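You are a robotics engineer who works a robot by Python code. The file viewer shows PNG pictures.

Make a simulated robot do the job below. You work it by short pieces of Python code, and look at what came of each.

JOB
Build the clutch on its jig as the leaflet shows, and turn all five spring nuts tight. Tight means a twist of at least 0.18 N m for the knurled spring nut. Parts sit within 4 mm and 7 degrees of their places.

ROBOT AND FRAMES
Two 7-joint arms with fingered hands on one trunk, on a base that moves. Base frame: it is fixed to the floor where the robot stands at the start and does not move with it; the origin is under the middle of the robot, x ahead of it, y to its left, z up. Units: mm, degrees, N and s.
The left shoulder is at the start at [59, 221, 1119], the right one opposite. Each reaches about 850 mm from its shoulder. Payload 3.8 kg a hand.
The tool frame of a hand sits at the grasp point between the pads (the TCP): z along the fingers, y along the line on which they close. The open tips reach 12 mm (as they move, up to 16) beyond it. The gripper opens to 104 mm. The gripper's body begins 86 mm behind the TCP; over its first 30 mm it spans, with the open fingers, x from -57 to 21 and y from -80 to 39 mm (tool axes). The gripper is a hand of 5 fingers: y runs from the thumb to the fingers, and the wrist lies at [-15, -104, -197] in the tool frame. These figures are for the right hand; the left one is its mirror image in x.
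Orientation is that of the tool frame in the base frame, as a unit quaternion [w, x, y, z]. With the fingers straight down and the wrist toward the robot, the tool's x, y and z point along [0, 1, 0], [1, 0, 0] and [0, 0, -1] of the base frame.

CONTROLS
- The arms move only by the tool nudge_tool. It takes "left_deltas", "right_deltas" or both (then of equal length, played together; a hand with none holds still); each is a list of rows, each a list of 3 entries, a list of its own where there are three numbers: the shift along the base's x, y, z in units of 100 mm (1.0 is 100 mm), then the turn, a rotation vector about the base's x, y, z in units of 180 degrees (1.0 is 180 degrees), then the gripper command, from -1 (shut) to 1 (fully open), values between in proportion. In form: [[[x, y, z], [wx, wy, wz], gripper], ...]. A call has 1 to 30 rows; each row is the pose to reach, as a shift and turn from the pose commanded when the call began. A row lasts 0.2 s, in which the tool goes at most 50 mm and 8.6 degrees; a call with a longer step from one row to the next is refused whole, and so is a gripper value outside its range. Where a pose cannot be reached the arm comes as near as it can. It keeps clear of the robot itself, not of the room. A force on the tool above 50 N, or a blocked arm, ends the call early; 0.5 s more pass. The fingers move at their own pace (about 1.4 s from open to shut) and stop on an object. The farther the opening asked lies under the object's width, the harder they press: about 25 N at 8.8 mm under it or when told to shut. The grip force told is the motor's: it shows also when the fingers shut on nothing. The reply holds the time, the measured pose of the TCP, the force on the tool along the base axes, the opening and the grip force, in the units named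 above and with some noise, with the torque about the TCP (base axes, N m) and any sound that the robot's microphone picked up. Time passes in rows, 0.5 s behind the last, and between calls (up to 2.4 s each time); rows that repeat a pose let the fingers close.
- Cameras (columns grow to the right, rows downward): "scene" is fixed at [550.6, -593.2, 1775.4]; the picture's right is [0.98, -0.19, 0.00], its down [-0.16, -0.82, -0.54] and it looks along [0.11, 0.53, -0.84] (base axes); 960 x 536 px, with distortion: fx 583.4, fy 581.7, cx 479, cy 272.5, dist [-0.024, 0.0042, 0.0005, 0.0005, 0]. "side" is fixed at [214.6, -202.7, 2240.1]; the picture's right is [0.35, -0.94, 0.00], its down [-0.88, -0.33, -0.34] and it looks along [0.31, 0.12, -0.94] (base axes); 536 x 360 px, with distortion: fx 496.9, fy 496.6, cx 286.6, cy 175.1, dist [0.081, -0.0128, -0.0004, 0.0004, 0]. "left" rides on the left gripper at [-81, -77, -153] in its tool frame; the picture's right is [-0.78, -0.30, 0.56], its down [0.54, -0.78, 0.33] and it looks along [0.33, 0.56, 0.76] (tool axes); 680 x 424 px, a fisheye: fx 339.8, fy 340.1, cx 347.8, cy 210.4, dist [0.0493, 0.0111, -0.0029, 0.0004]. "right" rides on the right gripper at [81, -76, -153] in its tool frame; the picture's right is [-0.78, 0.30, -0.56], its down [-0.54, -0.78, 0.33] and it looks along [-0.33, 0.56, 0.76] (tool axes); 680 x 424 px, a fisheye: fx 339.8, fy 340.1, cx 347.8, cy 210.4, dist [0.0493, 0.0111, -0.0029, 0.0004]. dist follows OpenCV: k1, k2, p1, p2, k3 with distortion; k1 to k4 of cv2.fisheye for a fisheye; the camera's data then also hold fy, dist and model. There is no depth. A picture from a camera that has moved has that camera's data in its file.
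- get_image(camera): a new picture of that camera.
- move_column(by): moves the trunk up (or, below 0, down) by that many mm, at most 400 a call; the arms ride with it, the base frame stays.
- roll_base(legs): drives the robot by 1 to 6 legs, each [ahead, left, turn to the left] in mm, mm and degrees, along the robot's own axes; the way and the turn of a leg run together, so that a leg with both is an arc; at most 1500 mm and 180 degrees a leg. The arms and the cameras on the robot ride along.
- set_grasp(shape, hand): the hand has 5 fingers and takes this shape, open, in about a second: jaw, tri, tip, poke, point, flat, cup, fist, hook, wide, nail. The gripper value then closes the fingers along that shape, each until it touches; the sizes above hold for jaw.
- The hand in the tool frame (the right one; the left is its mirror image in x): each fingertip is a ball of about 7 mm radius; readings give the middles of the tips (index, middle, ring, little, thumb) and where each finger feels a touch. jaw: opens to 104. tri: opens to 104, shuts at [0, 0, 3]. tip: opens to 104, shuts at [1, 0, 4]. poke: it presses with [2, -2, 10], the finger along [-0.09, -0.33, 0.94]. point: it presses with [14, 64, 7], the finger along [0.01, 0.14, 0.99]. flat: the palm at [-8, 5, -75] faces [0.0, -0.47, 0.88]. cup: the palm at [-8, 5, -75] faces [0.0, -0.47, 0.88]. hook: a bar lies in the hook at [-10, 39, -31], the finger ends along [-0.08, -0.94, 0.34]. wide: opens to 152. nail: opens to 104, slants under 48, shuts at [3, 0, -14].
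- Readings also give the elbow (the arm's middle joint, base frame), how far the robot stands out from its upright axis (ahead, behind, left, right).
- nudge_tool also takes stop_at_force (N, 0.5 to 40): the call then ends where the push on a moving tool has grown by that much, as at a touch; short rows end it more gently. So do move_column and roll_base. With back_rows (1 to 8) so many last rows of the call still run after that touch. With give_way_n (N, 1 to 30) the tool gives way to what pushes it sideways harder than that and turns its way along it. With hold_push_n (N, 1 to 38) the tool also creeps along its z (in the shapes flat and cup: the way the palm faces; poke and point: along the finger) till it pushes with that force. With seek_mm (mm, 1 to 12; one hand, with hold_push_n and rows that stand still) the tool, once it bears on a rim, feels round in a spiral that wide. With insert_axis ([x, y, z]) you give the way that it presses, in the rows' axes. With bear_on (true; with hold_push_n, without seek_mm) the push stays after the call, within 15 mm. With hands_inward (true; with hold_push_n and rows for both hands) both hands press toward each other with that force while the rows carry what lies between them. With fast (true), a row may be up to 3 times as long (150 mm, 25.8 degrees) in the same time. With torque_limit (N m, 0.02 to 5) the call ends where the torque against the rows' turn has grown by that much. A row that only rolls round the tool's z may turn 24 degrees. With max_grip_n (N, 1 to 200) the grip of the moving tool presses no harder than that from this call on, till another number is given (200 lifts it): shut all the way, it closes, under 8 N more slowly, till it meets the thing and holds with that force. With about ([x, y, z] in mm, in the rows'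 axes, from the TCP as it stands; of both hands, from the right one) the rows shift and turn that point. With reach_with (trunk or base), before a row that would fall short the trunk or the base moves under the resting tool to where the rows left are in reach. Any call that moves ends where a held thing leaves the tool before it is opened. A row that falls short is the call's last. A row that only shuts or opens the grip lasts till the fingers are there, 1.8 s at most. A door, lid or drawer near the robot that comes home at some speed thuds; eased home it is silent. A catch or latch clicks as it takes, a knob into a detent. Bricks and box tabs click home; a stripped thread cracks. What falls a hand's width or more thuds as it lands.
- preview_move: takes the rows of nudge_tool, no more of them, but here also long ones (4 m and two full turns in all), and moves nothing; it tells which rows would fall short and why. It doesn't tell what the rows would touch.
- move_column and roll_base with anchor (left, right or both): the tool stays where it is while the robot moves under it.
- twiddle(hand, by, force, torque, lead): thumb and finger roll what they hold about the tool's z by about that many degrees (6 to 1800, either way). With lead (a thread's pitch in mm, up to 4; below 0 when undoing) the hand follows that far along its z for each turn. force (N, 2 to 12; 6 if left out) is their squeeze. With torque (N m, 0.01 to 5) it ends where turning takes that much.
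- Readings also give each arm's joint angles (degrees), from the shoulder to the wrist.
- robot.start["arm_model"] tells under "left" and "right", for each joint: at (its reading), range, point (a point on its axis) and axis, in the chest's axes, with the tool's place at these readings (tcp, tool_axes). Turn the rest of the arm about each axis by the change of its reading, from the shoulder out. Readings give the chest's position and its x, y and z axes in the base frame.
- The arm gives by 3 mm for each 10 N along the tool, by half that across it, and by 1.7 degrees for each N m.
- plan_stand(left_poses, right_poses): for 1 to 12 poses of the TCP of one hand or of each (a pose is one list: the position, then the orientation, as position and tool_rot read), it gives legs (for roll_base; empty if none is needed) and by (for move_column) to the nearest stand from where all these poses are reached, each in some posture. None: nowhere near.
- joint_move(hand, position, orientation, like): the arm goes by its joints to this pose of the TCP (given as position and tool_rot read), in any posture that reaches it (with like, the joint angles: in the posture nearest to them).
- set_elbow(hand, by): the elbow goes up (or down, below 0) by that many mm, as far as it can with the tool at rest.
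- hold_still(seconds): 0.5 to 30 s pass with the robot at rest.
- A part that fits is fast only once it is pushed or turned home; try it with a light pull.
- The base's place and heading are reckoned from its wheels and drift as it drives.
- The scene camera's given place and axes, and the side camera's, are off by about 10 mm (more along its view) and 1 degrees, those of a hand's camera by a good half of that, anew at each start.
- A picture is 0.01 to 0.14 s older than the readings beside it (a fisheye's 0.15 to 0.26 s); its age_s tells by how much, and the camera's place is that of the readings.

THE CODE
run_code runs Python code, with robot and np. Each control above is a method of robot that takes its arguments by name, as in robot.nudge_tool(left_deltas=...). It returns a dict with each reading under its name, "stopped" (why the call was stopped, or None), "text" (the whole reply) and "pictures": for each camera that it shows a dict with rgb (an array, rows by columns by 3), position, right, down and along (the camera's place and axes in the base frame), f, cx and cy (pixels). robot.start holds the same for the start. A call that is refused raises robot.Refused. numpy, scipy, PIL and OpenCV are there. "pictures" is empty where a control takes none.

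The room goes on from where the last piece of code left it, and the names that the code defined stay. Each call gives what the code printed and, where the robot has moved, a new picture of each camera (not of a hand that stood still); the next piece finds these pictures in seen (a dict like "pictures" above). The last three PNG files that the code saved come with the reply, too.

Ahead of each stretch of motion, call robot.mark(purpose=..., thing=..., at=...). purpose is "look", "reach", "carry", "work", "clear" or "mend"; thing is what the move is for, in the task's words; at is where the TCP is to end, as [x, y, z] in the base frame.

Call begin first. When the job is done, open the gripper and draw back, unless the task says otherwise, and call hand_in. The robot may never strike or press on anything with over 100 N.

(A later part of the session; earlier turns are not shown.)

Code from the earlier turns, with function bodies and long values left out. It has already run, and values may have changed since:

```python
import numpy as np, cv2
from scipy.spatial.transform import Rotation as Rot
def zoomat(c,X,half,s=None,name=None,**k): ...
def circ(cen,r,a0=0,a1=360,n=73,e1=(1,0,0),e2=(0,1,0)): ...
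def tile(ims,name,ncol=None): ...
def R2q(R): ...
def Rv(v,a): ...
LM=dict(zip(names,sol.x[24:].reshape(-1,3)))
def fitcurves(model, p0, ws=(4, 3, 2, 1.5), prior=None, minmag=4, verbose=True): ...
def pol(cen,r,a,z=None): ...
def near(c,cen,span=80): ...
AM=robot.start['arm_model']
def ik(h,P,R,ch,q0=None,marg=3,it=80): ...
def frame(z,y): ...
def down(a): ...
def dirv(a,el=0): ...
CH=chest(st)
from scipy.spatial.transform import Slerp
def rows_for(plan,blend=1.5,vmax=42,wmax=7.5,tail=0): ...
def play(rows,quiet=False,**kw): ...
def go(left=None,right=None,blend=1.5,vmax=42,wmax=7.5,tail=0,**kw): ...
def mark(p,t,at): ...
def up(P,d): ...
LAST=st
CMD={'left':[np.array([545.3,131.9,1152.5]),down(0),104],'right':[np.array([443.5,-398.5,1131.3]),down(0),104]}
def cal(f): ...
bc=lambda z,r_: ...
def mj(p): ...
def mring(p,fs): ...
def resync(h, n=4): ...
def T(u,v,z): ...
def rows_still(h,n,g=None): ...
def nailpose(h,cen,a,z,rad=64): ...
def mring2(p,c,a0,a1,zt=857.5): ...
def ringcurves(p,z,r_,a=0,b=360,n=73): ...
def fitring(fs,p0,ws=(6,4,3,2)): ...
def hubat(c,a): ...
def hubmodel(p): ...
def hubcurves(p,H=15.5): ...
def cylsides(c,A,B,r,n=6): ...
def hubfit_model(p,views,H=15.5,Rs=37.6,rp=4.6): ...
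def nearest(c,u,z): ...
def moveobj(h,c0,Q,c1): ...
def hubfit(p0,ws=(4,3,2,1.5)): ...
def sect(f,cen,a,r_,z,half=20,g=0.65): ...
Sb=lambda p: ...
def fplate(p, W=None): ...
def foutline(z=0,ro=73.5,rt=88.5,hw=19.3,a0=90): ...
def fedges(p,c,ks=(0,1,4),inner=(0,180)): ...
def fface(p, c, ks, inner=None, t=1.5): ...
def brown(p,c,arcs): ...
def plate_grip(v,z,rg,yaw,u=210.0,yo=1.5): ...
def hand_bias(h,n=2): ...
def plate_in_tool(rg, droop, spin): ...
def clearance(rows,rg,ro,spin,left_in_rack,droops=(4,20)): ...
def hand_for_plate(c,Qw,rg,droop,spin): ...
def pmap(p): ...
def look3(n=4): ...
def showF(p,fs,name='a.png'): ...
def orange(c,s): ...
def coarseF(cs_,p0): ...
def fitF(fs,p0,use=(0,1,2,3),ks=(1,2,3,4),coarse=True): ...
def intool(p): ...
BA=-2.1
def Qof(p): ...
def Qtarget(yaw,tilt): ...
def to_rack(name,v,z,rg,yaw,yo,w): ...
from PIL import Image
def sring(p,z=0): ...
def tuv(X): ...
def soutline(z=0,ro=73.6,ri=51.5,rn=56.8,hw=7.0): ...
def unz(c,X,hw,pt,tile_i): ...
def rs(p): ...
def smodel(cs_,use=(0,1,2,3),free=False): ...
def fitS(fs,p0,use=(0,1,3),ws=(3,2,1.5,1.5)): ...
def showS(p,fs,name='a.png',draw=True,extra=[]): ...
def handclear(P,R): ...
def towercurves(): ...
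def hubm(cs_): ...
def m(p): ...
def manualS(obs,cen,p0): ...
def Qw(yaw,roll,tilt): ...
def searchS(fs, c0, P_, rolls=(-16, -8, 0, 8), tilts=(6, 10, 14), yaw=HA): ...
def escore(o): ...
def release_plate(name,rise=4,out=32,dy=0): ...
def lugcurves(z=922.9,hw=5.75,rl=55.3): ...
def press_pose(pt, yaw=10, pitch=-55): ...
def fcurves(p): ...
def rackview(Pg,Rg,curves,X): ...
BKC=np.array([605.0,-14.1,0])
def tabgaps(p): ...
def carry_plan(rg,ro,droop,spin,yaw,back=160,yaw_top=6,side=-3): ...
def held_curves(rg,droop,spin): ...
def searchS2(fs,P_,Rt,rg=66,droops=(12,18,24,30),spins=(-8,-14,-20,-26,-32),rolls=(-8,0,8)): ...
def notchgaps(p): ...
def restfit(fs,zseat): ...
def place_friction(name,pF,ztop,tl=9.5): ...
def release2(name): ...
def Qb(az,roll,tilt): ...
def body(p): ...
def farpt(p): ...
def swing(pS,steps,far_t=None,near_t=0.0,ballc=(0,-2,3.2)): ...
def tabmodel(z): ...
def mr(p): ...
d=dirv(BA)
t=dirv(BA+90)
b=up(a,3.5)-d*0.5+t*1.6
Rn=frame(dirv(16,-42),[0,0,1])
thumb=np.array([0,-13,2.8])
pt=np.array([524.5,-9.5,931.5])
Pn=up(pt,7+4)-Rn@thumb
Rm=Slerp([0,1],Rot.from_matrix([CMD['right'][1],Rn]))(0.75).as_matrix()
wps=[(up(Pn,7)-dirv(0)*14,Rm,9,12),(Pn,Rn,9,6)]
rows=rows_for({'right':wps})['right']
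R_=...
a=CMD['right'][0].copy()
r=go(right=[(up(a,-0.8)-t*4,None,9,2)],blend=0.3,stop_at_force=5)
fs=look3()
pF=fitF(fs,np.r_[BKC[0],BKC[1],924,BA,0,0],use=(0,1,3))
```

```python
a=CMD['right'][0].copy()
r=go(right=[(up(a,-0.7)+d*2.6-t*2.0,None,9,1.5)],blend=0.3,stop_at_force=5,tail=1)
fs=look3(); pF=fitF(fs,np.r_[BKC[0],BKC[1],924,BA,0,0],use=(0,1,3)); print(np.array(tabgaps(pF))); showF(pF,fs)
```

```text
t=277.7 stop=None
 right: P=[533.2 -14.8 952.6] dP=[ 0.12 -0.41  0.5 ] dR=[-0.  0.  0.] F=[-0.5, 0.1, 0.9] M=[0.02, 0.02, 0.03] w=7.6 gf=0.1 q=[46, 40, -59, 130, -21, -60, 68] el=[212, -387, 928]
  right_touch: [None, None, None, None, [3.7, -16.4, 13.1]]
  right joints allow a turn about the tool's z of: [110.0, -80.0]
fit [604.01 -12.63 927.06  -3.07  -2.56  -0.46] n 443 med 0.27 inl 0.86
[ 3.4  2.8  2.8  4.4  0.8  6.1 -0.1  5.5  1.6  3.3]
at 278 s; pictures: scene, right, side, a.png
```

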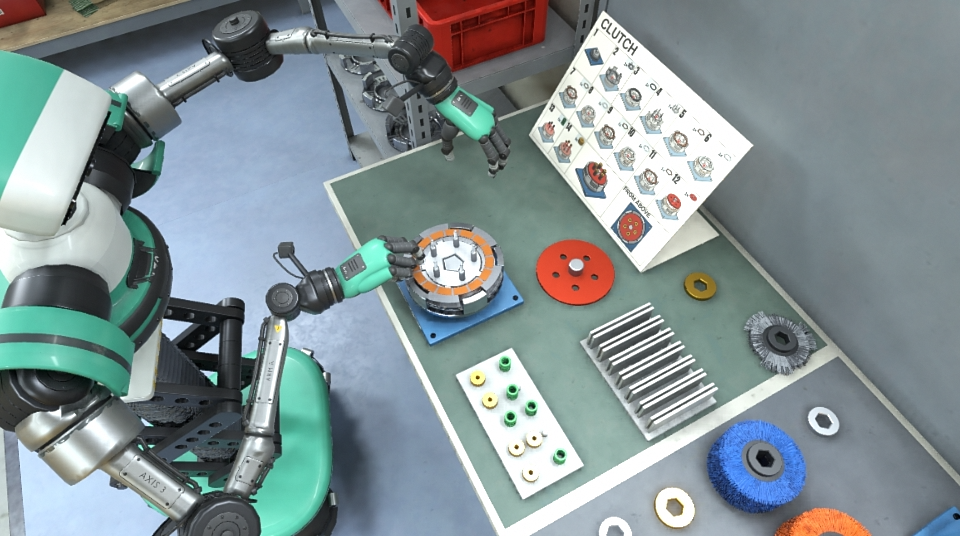

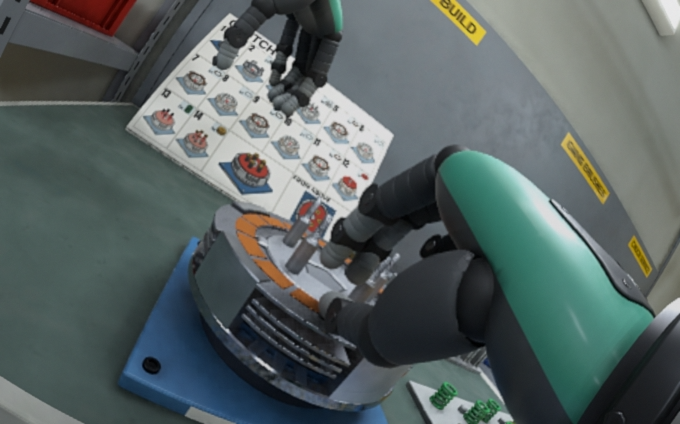

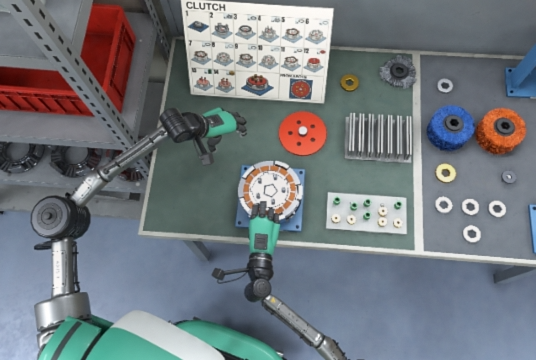

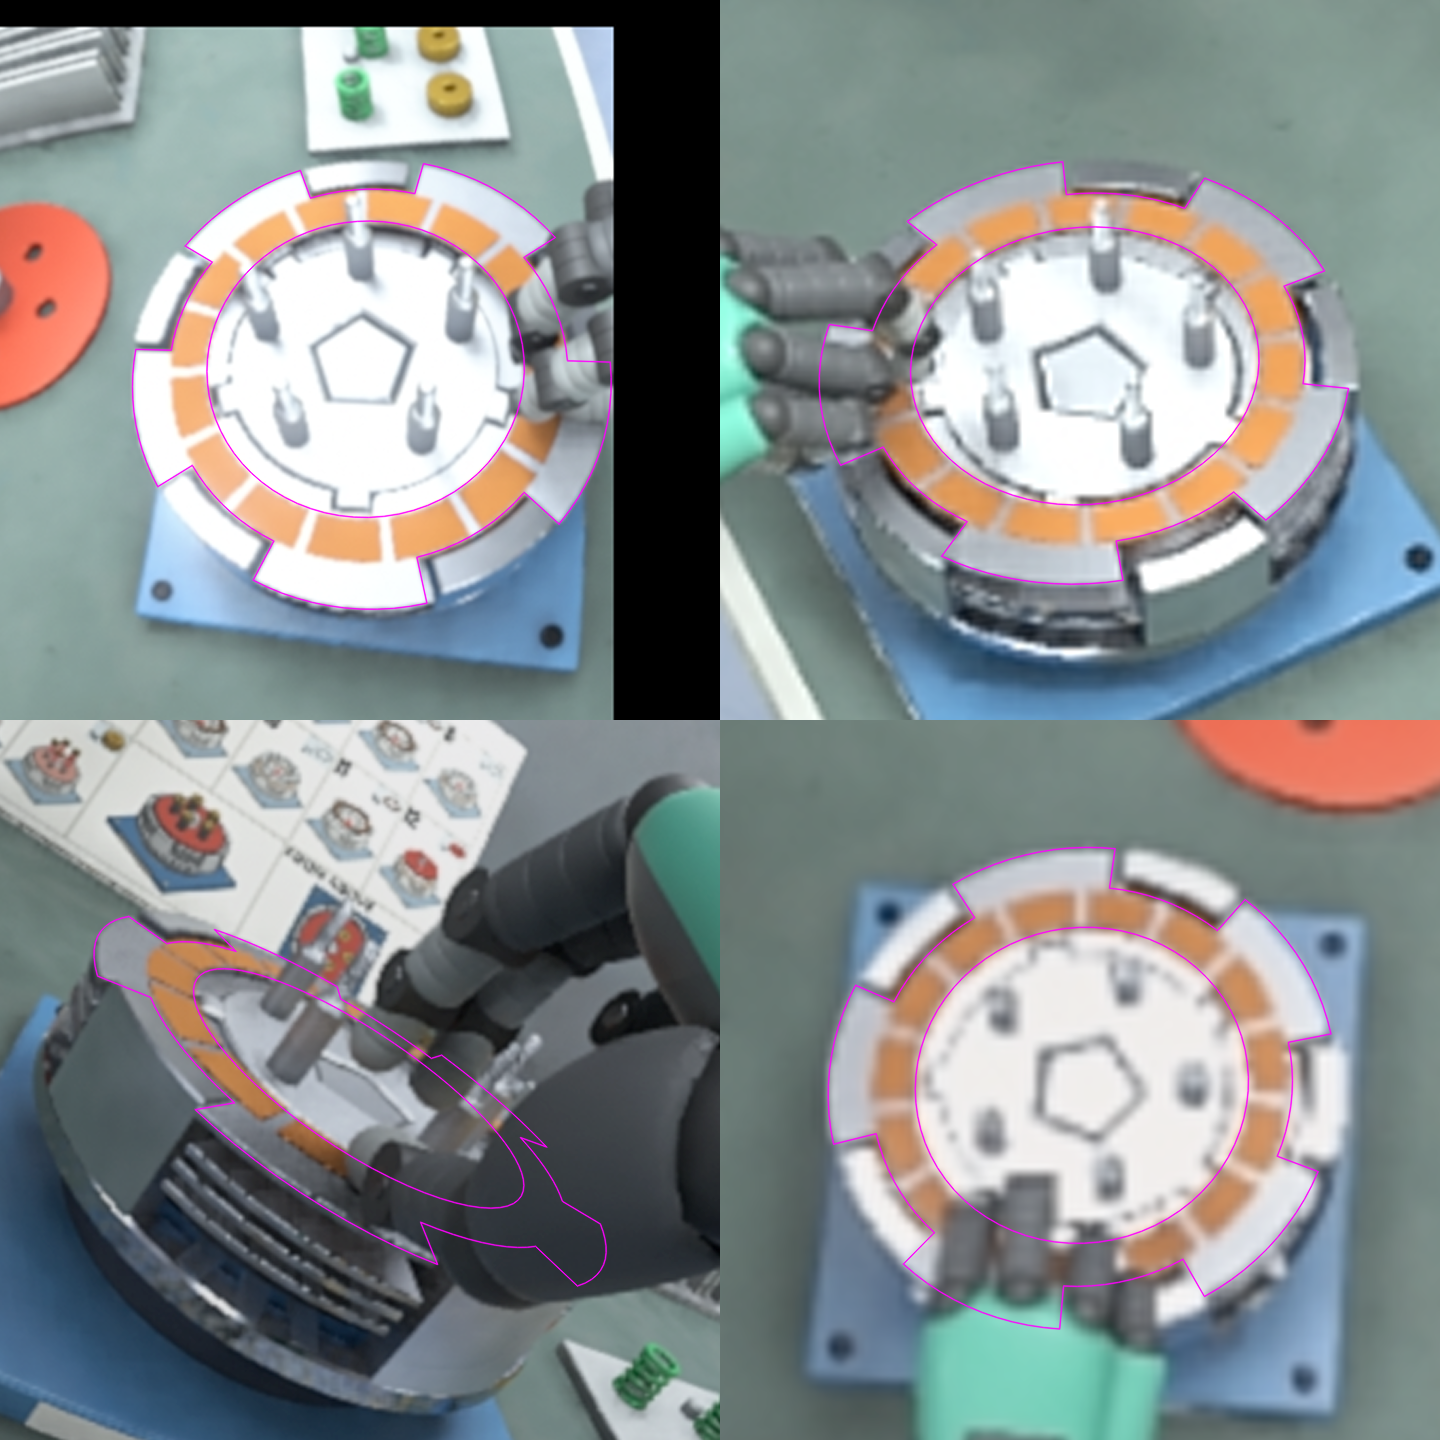

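```python
a=CMD['right'][0].copy()
b=np.array([511.0,-18.5,945.0])
go(right=[(up(a,2.5),None,9,4),(np.array([510.5,-18,954.5]),None,9,10),(b,None,9,5),(b+d*5.0,None,9,3)],blend=0.6,quiet=True,stop_at_force=3)
for i in range(4):
    fs=look3(3); pF=fitF(fs,pF,use=(0,1,3),coarse=(i>0)); print(np.array(tabgaps(pF)),LAST['right_position'],LAST['right_touch'] if 'right_touch' in LAST else None)
    if pF[2]<925 or pF[0]>606 or LAST['stopped']: break
    go(right=[(CMD['right'][0]+d*1.4,None,9,1.5)],blend=0.1,quiet=True,stop_at_force=3)
showF(pF,fs)
```

```text
fit [605.11 -12.76 924.02  -2.99   0.05  -0.41] n 448 med 0.27 inl 0.86
[3.1 3.6 1.8 5.1 0.5 5.5 1.  4.2 2.6 3. ] [515.1, -18.0, 945.8] None
at 280 s; pictures: scene, right, side, a.png
```

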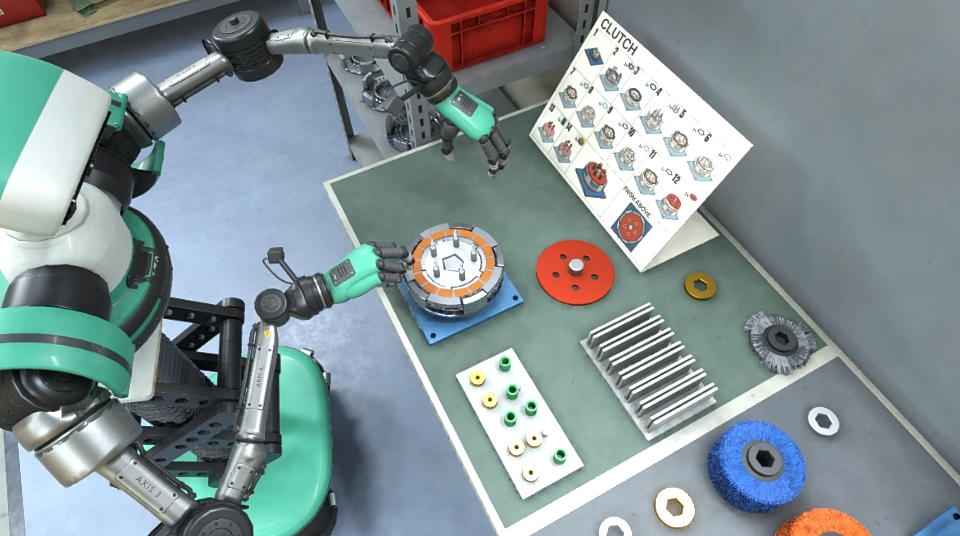

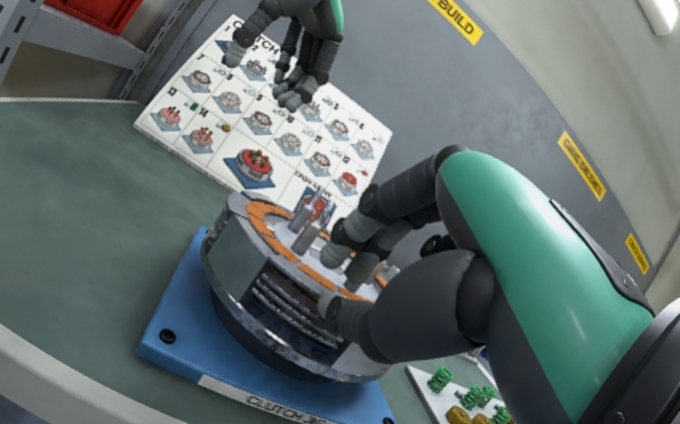

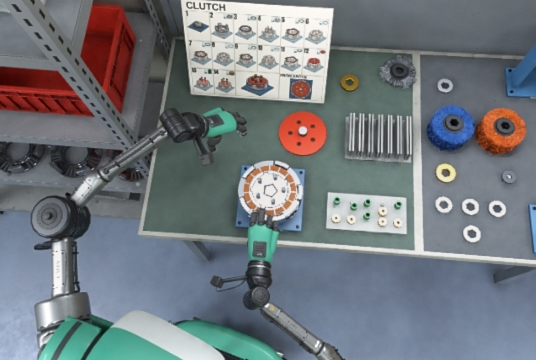

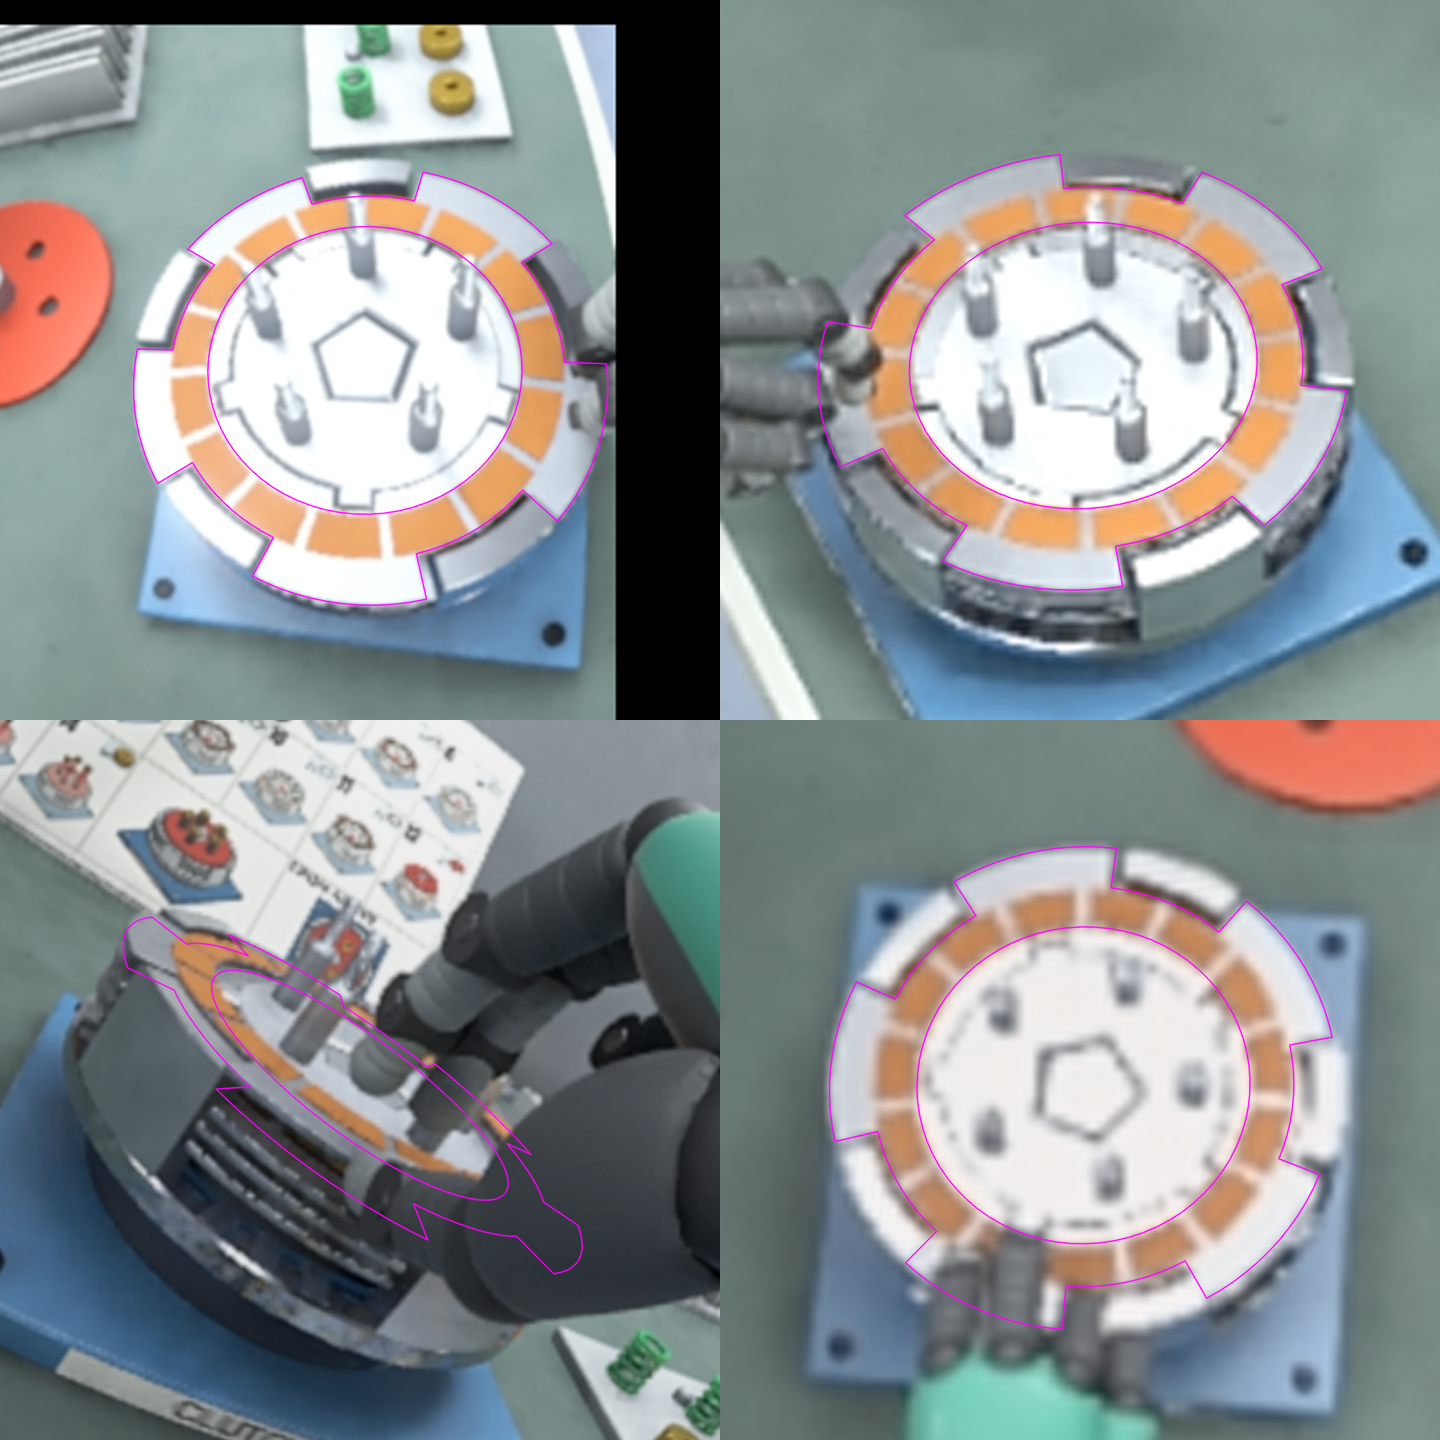

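```python
fs=look3(6); cs_=[cal(f) for f in fs]
print({k:LM[k] for k in ('h1','h2','h3','h4','h5','knob')})
RC=np.mean([LM['h%d'%i] for i in range(1,6)],0); angs=[np.degrees(np.arctan2(*(LM['h%d'%i]-RC)[1::-1])) for i in range(1,6)]; print(RC,angs)
def redcurves(p,th=3.5,rh=6.0,kh=20,kr=10):
    W=pmap(p); o=[(W(circ([0,0,0],73)),0),(W(circ([0,0,-th],73)),1),(W(circ([0,0,kh],kr)),2),(W(circ([0,0,0],kr)),2)]
    return o+[(W(circ(pol([0,0,0],37.8,72*k),rh,n=25)),3) for k in range(5)]
pR=np.r_[RC,np.mean([a%72 for a in angs]),0,0]
tile([zoomat(cs_[i],RC,hw,400/hw,curves=redcurves(pR)) for i,hw in ((0,90),(1,50))]+[zoomat(cs_[i],RC,hw,400/hw) for i,hw in ((0,90),(1,50))],'a.png',2)
Image.fromarray(np.clip(fs[0]['rgb'],0,255).astype(np.uint8)).resize((1360,848),Image.BICUBIC).save('b.png')
```

```text
{'h1': array([820.26,   5.35, 853.05]), 'h2': array([863.34,  -6.61, 853.05]), 'h3': array([865.26, -51.33, 853.07]), 'h4': array([823.26, -66.81, 853.05]), 'h5': array([795.54, -31.85, 853.08]), 'knob': array([833.1 , -29.88, 873.38])}
[833.53 -30.25 853.06] [np.float64(110.44601303174836), np.float64(38.42168722687845), np.float64(-33.60096757725606), np.float64(-105.69995375829618), np.float64(-177.58974651166366)]
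at 280 s; pictures: a.png, b.png
```

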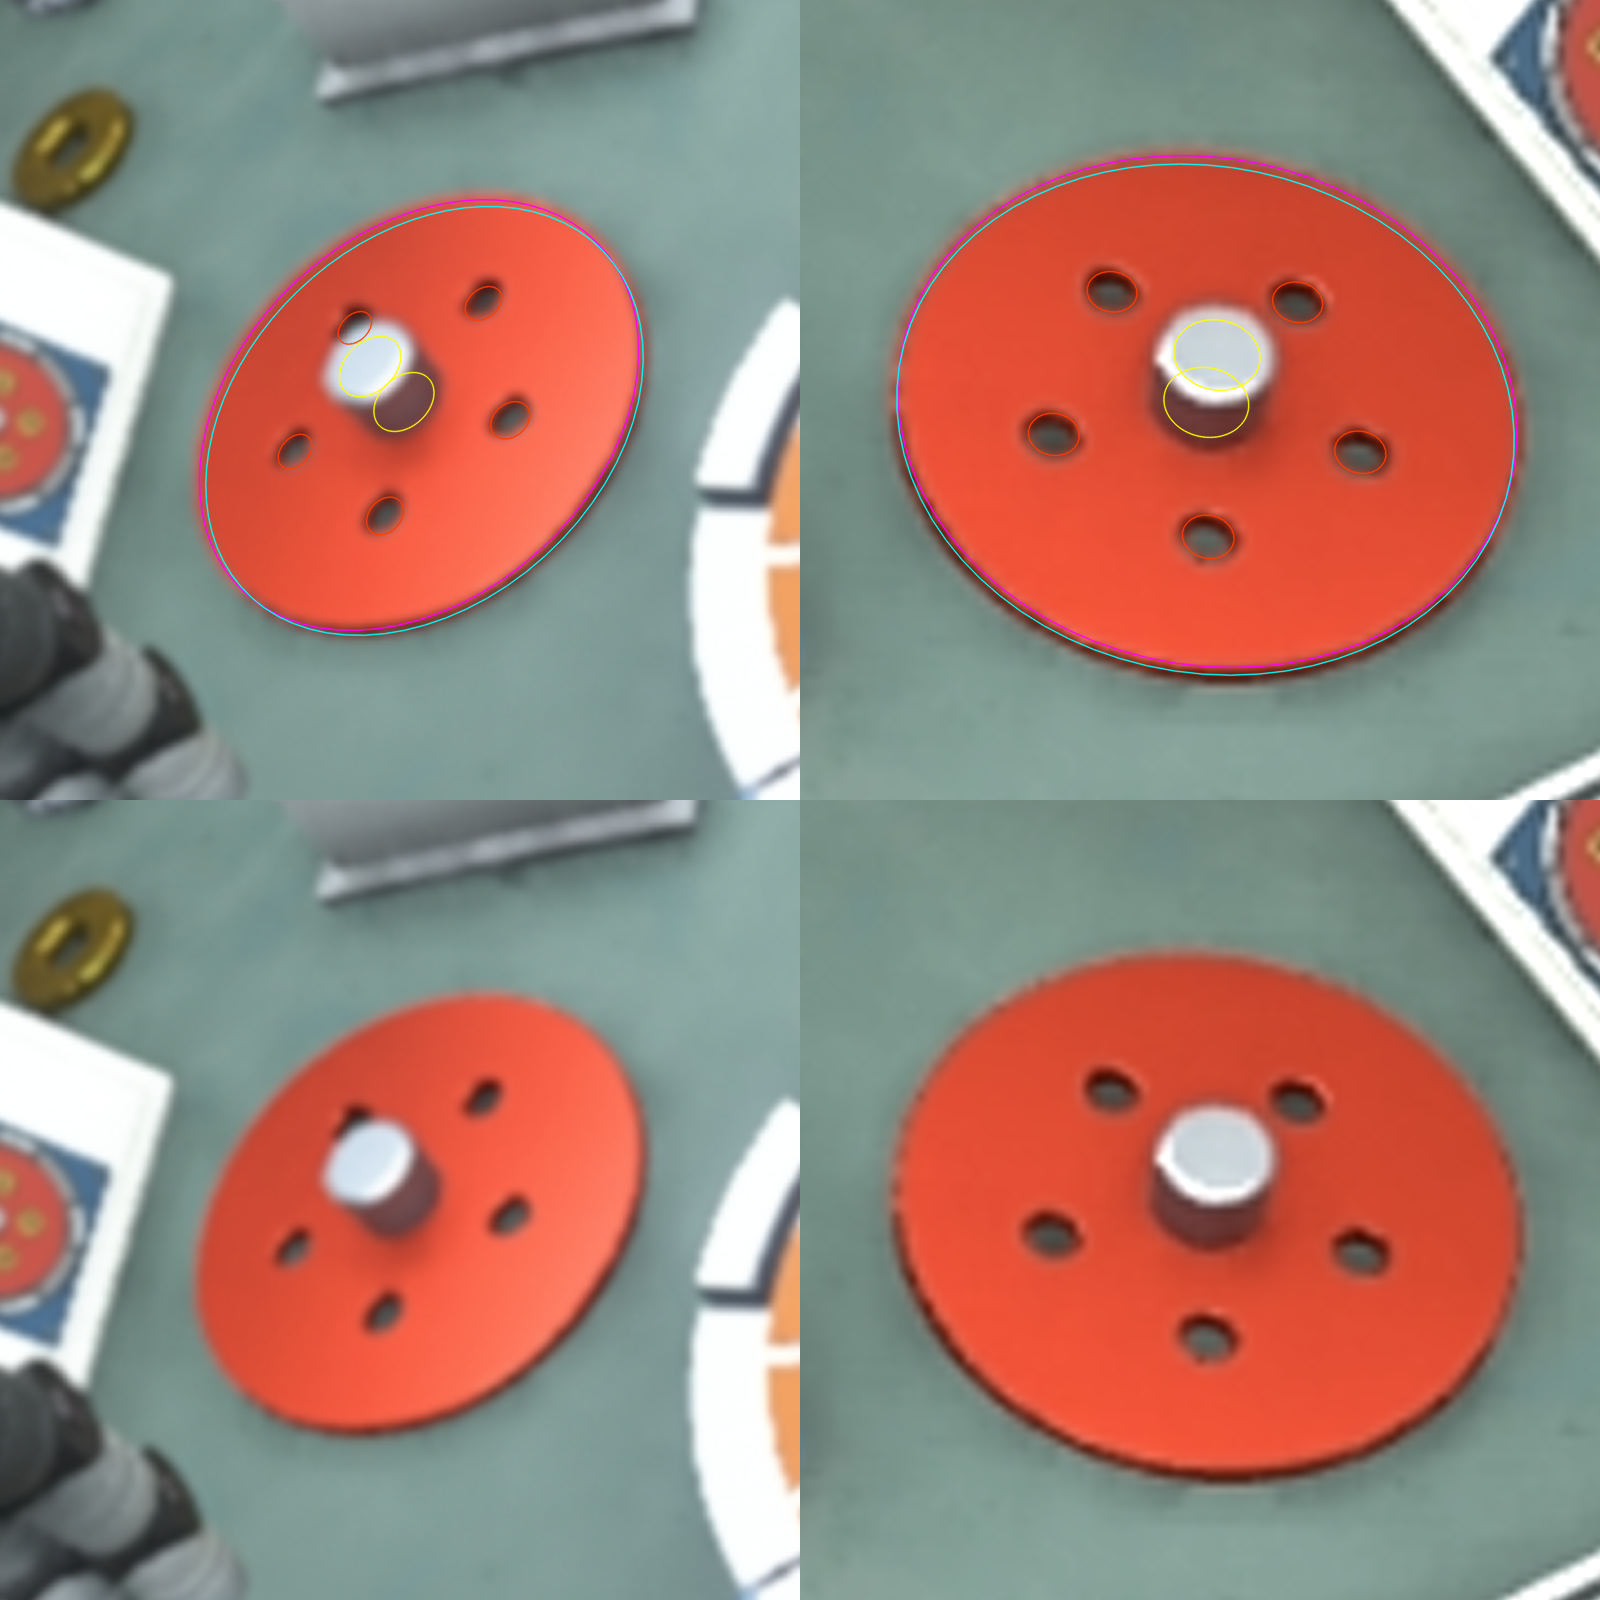

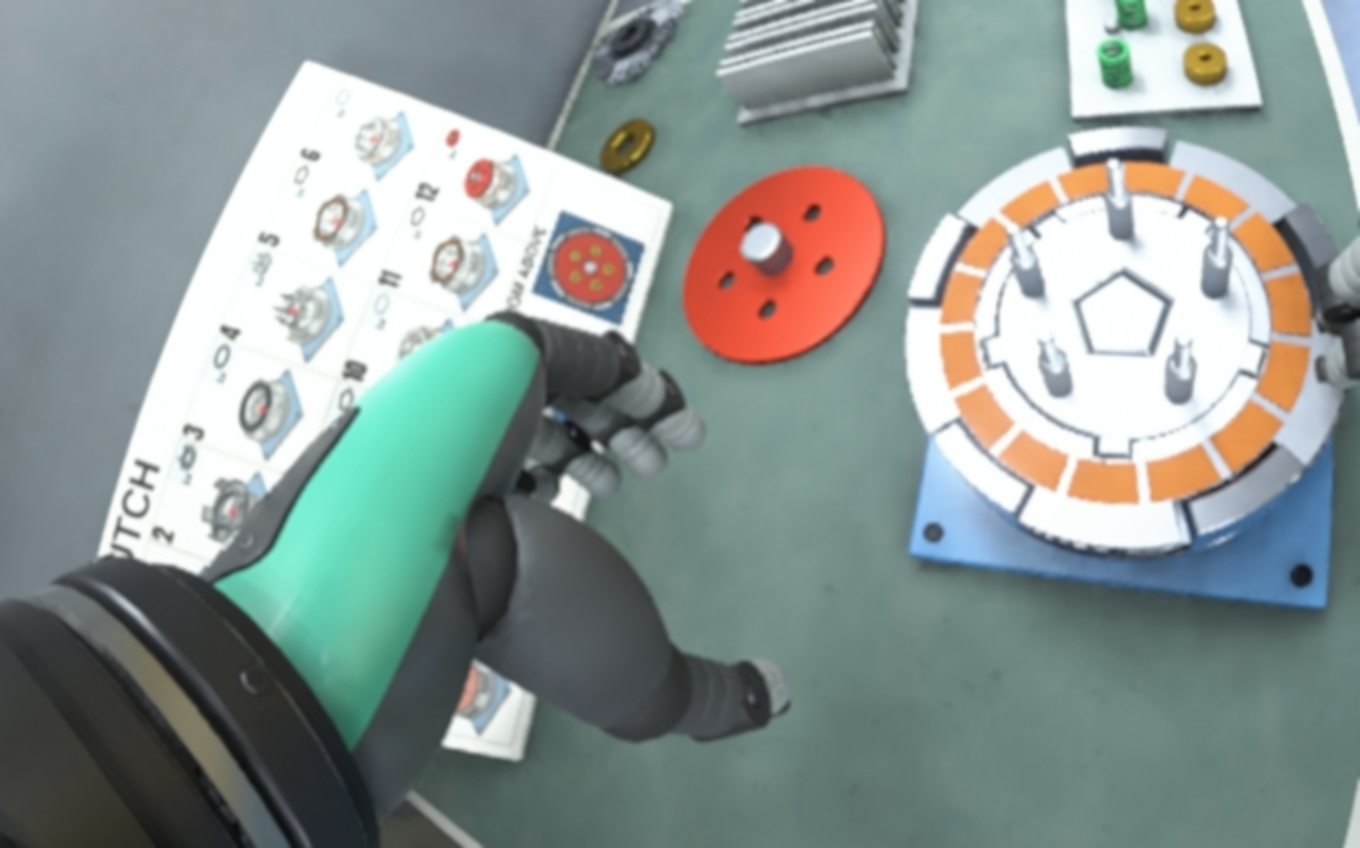

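```python
import inspect
C=look3(4); C=[cal(c) for c in C]
l,sc,rt,sd=C
Image.fromarray(sc['rgb']).save('a.png')
tile([l['rgb'],rt['rgb']],'b.png')
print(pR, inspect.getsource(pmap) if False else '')
ims=[zoomat(c,[833.5,-30.2,855],h,s=600/(2*h),curves=redcurves(pR,kr=13.5)) for c,h in ((l,110),(sc,50),(sd,36))]
tile(ims,'c.png')
```

```text
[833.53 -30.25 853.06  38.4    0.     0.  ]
at 280 s; pictures: a.png, b.png, c.png
```

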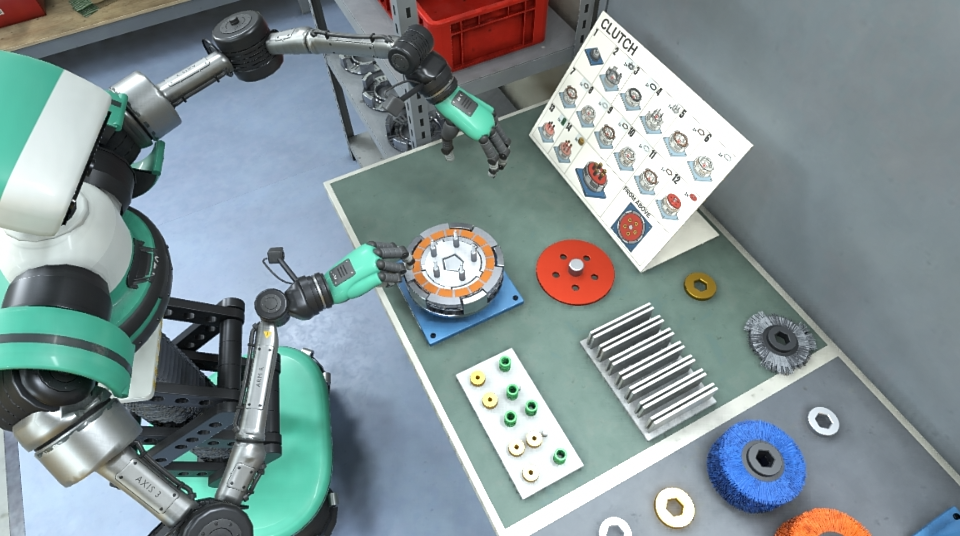

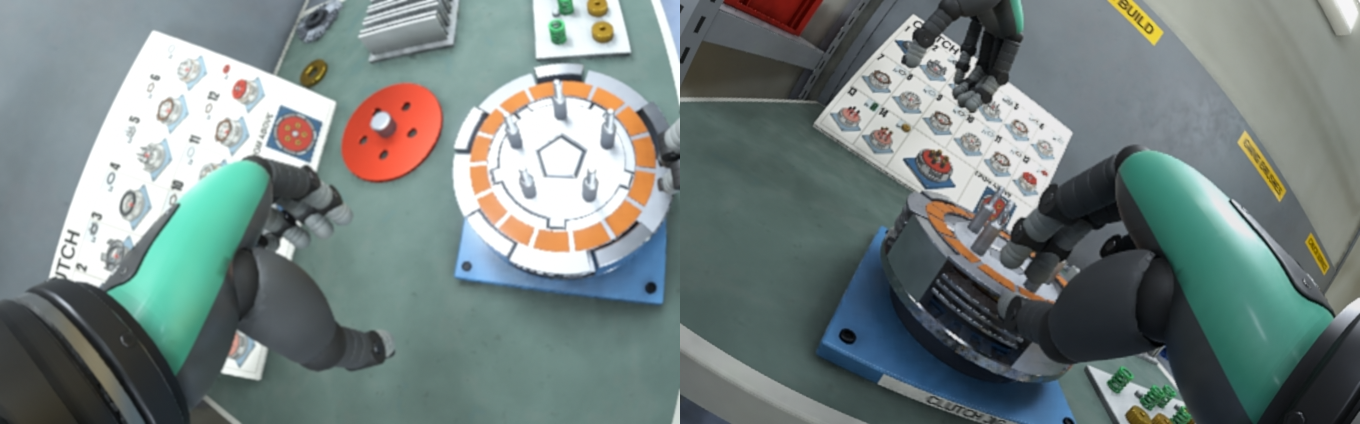

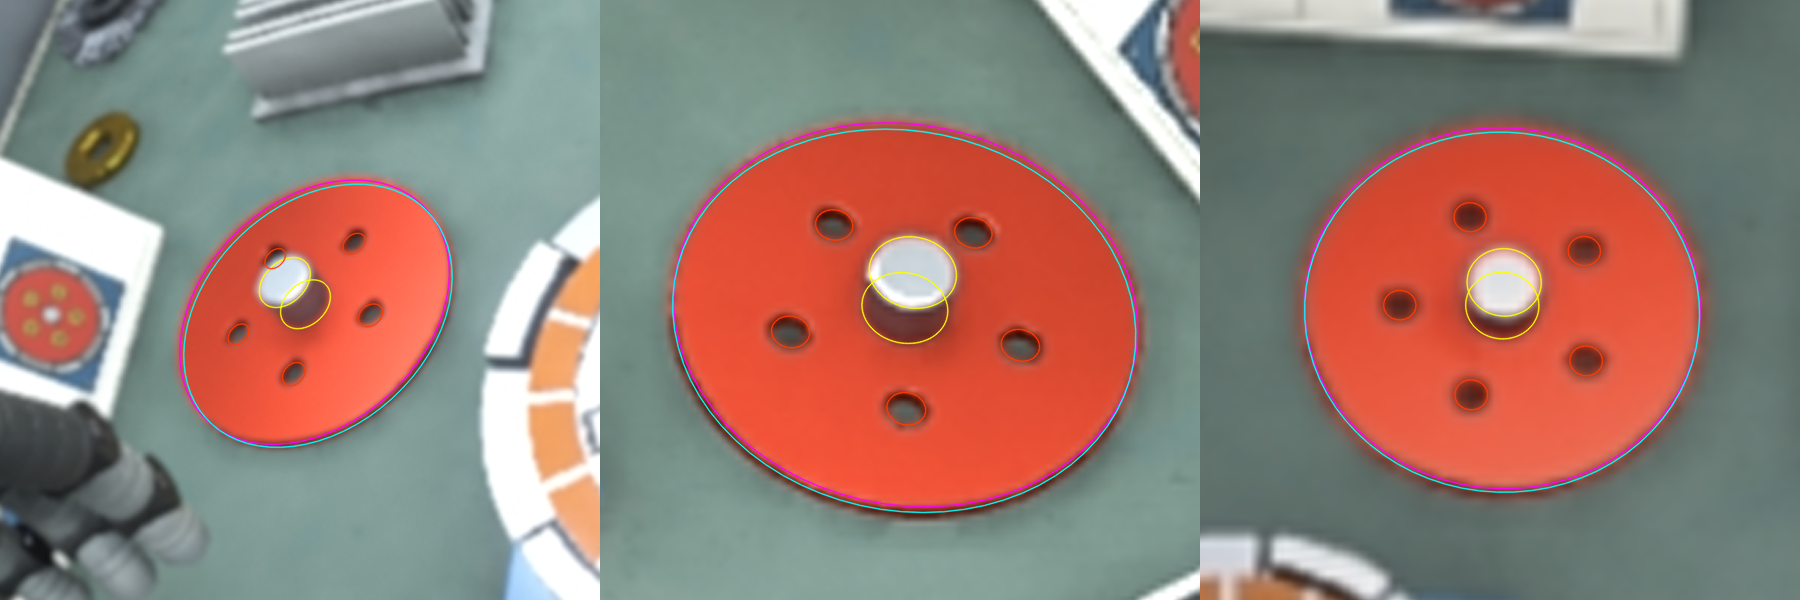

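```python
def redmodel(cams_,knob=True):
    def m(p):
        W=pmap([p[0],p[1],p[2],p[3],0,0]); o=[]
        for c in cams_:
            a0,a1=near(c,p[:3],80)
            o.append((c,W(circ([0,0,0],p[4],a0+180-p[3],a1+180-p[3],50))))
            for k in range(5):
                o.append((c,W(circ(pol([0,0,0],p[5],72*k),p[6],a0-p[3],a1-p[3],9))))
                o.append((c,W(circ(pol([0,0,0],p[5],72*k),p[6],a0-p[3]+180,a1-p[3]+180,9))))
            o.append((c,W(circ([0,0,p[7]],p[8],n=30))))
        return o
    return m
p=fitcurves(redmodel([l,sc,sd]),[833.5,-30.2,853,38.4,73.5,37.8,6.2,20,13],ws=(2,1.5,1.2))
ims=[zoomat(c,[833.5,-30.2,863],h,s=600/(2*h),gamma=0.8) for c,h in ((l,40),(sc,24),(sd,18))]
tile(ims,'c.png')
print(LM.keys())
```

```text
fit [833.22 -30.85 854.4   38.36  73.37  38.09   6.09  19.79  13.36] n 510 med 0.12 inl 0.99
dict_keys(['b_fl', 'b_fr', 'b_nl', 'b_nr', 'h1', 'h2', 'h3', 'h4', 'h5', 'n1', 'n2', 'n3', 'n4', 'n5', 'j_fl', 'j_fr', 'j_nl', 'j_nr', 't_fl', 't_nl', 't_fr', 't_nr', 'knob', 'l_br', 'l_tl', 'l_tr', 'l_bl', 'gw', 'w1', 'w2', 'w3', 'bkc', 'hubc', 'ic_nut', 'ic_red', 'ic_spr', 'mat_nl'])
at 280 s; pictures: c.png
```

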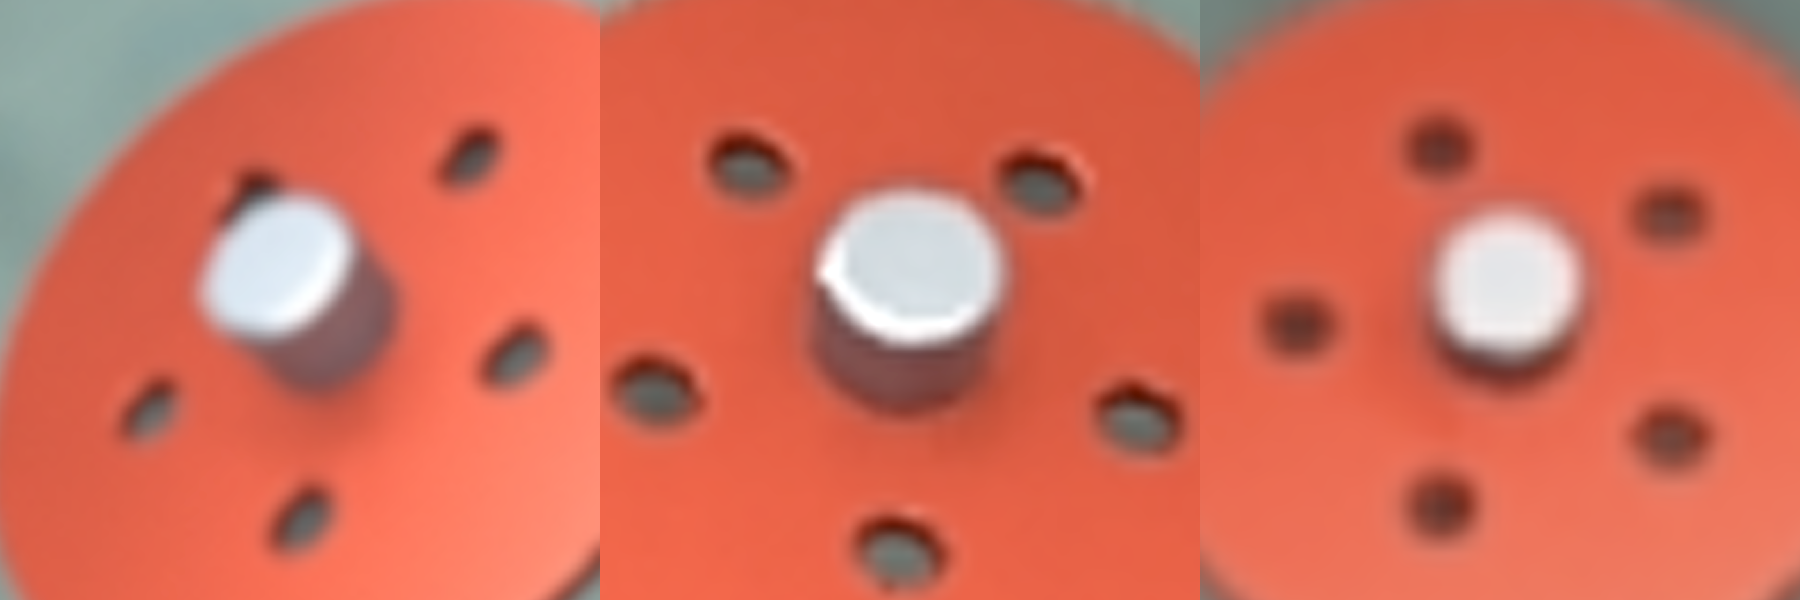

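```python
RC=np.array([833.3,-30.6,854.3]); RA=38.4
def Rg(psi,tx,ty):
    # tx>0: fingers side higher (z points forward); ty>0: wrist leans to tool -x (right)
    R=down(psi); R=Rv(R[:,1],ty)@R
    return Rv(down(psi)[:,0],-tx)@R
R=Rg(0,10,20); print(R, R@np.array([-15,-104,-197]))
print(AM['right']['range'], LAST['right_joint angles'], LAST['chest position'], CH)
print(robot.plan_stand(right_poses=[list(map(float,up(RC,16)))+R2q(down(10))]))
q0=LAST['right_joint angles']
for psi in (38.4,2.4,-33.6):
  for tx in (0,8,14):
    for ty in (-30,-20,0,20,30):
        q,e,a,pts=ik('right',up(RC,17),Rg(psi,tx,ty),CH,q0)
        print(psi,tx,ty,np.round(q),round(e,1),round(a,1),np.round(pts[3]),np.round(pts[5]))
```

```text
[[-0.06  0.98  0.16]
 [ 0.94  0.    0.34]
 [ 0.34  0.17 -0.93]] [-133.67  -81.47  159.2 ]
[[-66.0, 170.0], [-23.0, 147.0], [-147.0, 147.0], [2.0, 144.0], [-164.0, 164.0], [-115.0, 115.0], [-172.0, 172.0]] [42.9, 41.0, -59.4, 132.7, -23.7, -61.2, 68.4] [20.6, -0.4, 1122.4] (array([  20.7,   -0.2, 1125.6]), array([[ 0.99,  0.  ,  0.17],
       [ 0.  ,  1.  , -0.  ],
       [-0.17,  0.  ,  0.99]]))
{'stopped': None, 'text': 'legs: [[150.0, 75.0, 0.0]]\nby: -100.0', 'legs': [[150.0, 75.0, 0.0]], 'by': -100.0, 'pictures': {}}
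38.4 0 -30 [ 91. -14. -80.   5.  60. -34. -20.] 34.8 5.1 [ 334. -123. 1083.] [ 651.  -45. 1036.]
38.4 0 -20 [ 92. -12. -72.   5.  66. -36. -27.] 41.8 6.3 [ 339. -134. 1089.] [ 658.  -67. 1044.]
38.4 0 0 [ 91.  -6. -70.   9.  86. -44. -32.] 67.6 7.7 [ 345. -163. 1085.] [ 668. -110. 1041.]
38.4 0 20 [ 91.  -4. -68.   5. 104. -49. -36.] 86.1 12.0 [ 347. -174. 1083.] [ 671. -152. 1029.]
38.4 0 30 [ 89.  -2. -65.   6. 110. -53. -34.] 100.3 13.0 [ 348. -185. 1076.] [ 671. -169. 1017.]
38.4 8 -30 [  93.   -8. -106.   15.   77.  -27.   -7.] 22.8 2.8 [ 342. -154. 1076.] [ 652.  -55. 1022.]
38.4 8 -20 [ 92.  -3. -95.  19.  83. -29. -16.] 30.9 3.8 [ 347. -175. 1078.] [ 658.  -78. 1029.]
38.4 8 0 [ 90.  -5. -76.   9. 101. -39. -39.] 60.4 4.7 [ 345. -169. 1075.] [ 667. -123. 1023.]
38.4 8 20 [ 88.  -2. -67.   7. 111. -47. -43.] 83.7 8.5 [ 347. -182. 1073.] [ 670. -160. 1011.]
38.4 8 30 [ 85.   5. -65.  19. 112. -46. -34.] 85.7 13.1 [ 347. -221. 1057.] [ 669. -177. 1007.]
38.4 14 -30 [  92.   -9. -108.   11.   81.  -21.   -7.] 11.9 1.6 [ 339. -146. 1070.] [ 652.  -59. 1014.]
38.4 14 -20 [  95.   -3. -114.   20.  103.  -21.  -15.] 21.1 2.5 [ 348. -181. 1082.] [ 658.  -87. 1020.]
38.4 14 0 [ 88.   1. -75.  19.  99. -32. -35.] 42.9 5.2 [ 348. -200. 1066.] [ 666. -130. 1019.]
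38.4 14 20 [ 85.   4. -66.  19. 111. -41. -41.] 68.6 9.4 [ 347. -216. 1056.] [ 668. -167. 1006.]
38.4 14 30 [ 87.  -2. -57.   5. 115. -49. -49.] 85.6 10.8 [ 347. -189. 1069.] [ 668. -181.  993.]
2.4 0 -30 [ 86. -10. -43.  23.  -7. -58.  28.] 88.2 14.1 [ 341. -151. 1071.] [ 646.  -28. 1071.]
2.4 0 -20 [ 85.  -9. -40.  23.  -1. -56.  27.] 70.9 12.5 [ 342. -157. 1068.] [ 650.  -43. 1069.]
2.4 0 0 [ 92. -10. -45.   8.  28. -44.  23.] 48.1 9.2 [ 343. -147. 1099.] [ 663.  -76. 1065.]
2.4 0 20 [ 91.  -7. -66.   5.  76. -38.  11.] 47.3 5.7 [ 344. -157. 1085.] [ 667. -116. 1032.]
2.4 0 30 [ 89.  -5. -63.   5.  89. -37.   4.] 50.0 5.1 [ 346. -168. 1078.] [ 668. -138. 1015.]
2.4 8 -30 [ 88. -11. -61.  21.   3. -53.  38.] 67.4 12.4 [ 339. -142. 1075.] [ 639.   -7. 1057.]
2.4 8 -20 [ 86.  -9. -49.  21.   1. -51.  35.] 58.4 9.9 [ 341. -151. 1070.] [ 647.  -31. 1057.]
2.4 8 0 [ 85.  -6. -47.  22.  22. -43.  30.] 34.2 6.6 [ 344. -171. 1064.] [ 657.  -70. 1048.]
2.4 8 20 [ 90.   3. -87.  23.  84. -30.  25.] 35.9 3.8 [ 349. -206. 1068.] [ 662. -118. 1018.]
2.4 8 30 [ 87.   5. -80.  23.  96. -28.  13.] 40.4 3.4 [ 347. -215. 1057.] [ 662. -141. 1001.]
2.4 14 -30 [ 89. -12. -84.  19.  18. -50.  47.] 41.7 8.8 [ 335. -134. 1069.] [ 628.    9. 1020.]
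2.4 14 -20 [ 89. -10. -79.  19.  23. -45.  46.] 33.8 7.0 [ 339. -143. 1071.] [ 638.  -12. 1029.]
2.4 14 0 [ 89.  -7. -72.  16.  40. -35.  36.] 21.2 4.0 [ 343. -159. 1073.] [ 655.  -62. 1031.]
2.4 14 20 [ 90.   1. -91.  20.  91. -24.  20.] 25.6 2.0 [ 348. -197. 1066.] [ 662. -118. 1008.]
2.4 14 30 [ 89.  -9. -51.   5.  94. -27. -19.] 75.6 8.1 [ 343. -153. 1084.] [ 663. -103. 1023.]
-33.6 0 -30 [  94.  -20. -127.    5.   78.  -66.   57.] 108.7 19.4 [ 324. -100. 1075.] [ 632.   11. 1046.]
-33.6 0 -20 [ 87. -10. -40.  24.  -9. -72.  61.] 109.1 20.8 [ 342. -152. 1075.] [ 648.  -30. 1086.]
-33.6 0 0 [ 90.  -9. -57.  19.  17. -60.  70.] 61.8 14.2 [ 343. -152. 1084.] [ 651.  -35. 1073.]
-33.6 0 20 [ 88.  -6. -63.  19.  31. -48.  76.] 31.7 6.4 [ 344. -164. 1073.] [ 655.  -58. 1044.]
-33.6 0 30 [ 88.  -7. -65.  15.  37. -40.  77.] 19.0 3.6 [ 343. -161. 1072.] [ 658.  -73. 1030.]
-33.6 8 -30 [ 92. -20. -89.   5.  30. -66.  62.] 98.0 19.7 [ 322.  -94. 1083.] [ 628.   18. 1039.]
-33.6 8 -20 [ 86. -11. -44.  24. -13. -72.  66.] 112.4 19.2 [ 340. -148. 1074.] [ 643.  -19. 1079.]
-33.6 8 0 [ 90. -10. -66.  19.  16. -58.  76.] 54.6 12.4 [ 341. -144. 1081.] [ 643.  -17. 1060.]
-33.6 8 20 [ 88.  -8. -68.  17.  25. -45.  81.] 24.0 4.8 [ 341. -152. 1071.] [ 649.  -43. 1033.]
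-33.6 8 30 [ 89.  -8. -83.  14.  43. -35.  85.] 11.1 1.7 [ 341. -153. 1069.] [ 652.  -59. 1015.]
-33.6 14 -30 [ 91. -20. -89.   6.  24. -66.  66.] 96.8 18.4 [ 321.  -94. 1077.] [ 624.   24. 1029.]
-33.6 14 -20 [ 87. -11. -50.  23. -13. -71.  71.] 114.3 19.1 [ 340. -144. 1075.] [ 639.   -7. 1076.]
-33.6 14 0 [ 89. -11. -69.  20.  12. -58.  80.] 52.0 11.2 [ 339. -141. 1076.] [ 638.   -6. 1049.]
-33.6 14 20 [ 88. -12. -66.  12.  15. -42.  85.] 20.9 3.7 [ 336. -135. 1072.] [ 645.  -32. 1023.]
-33.6 14 30 [ 88.  -9. -87.  13.  36. -33.  92.] 6.1 0.8 [ 338. -146. 1064.] [ 647.  -49. 1003.]
at 280 s; pictures: scene, side
```

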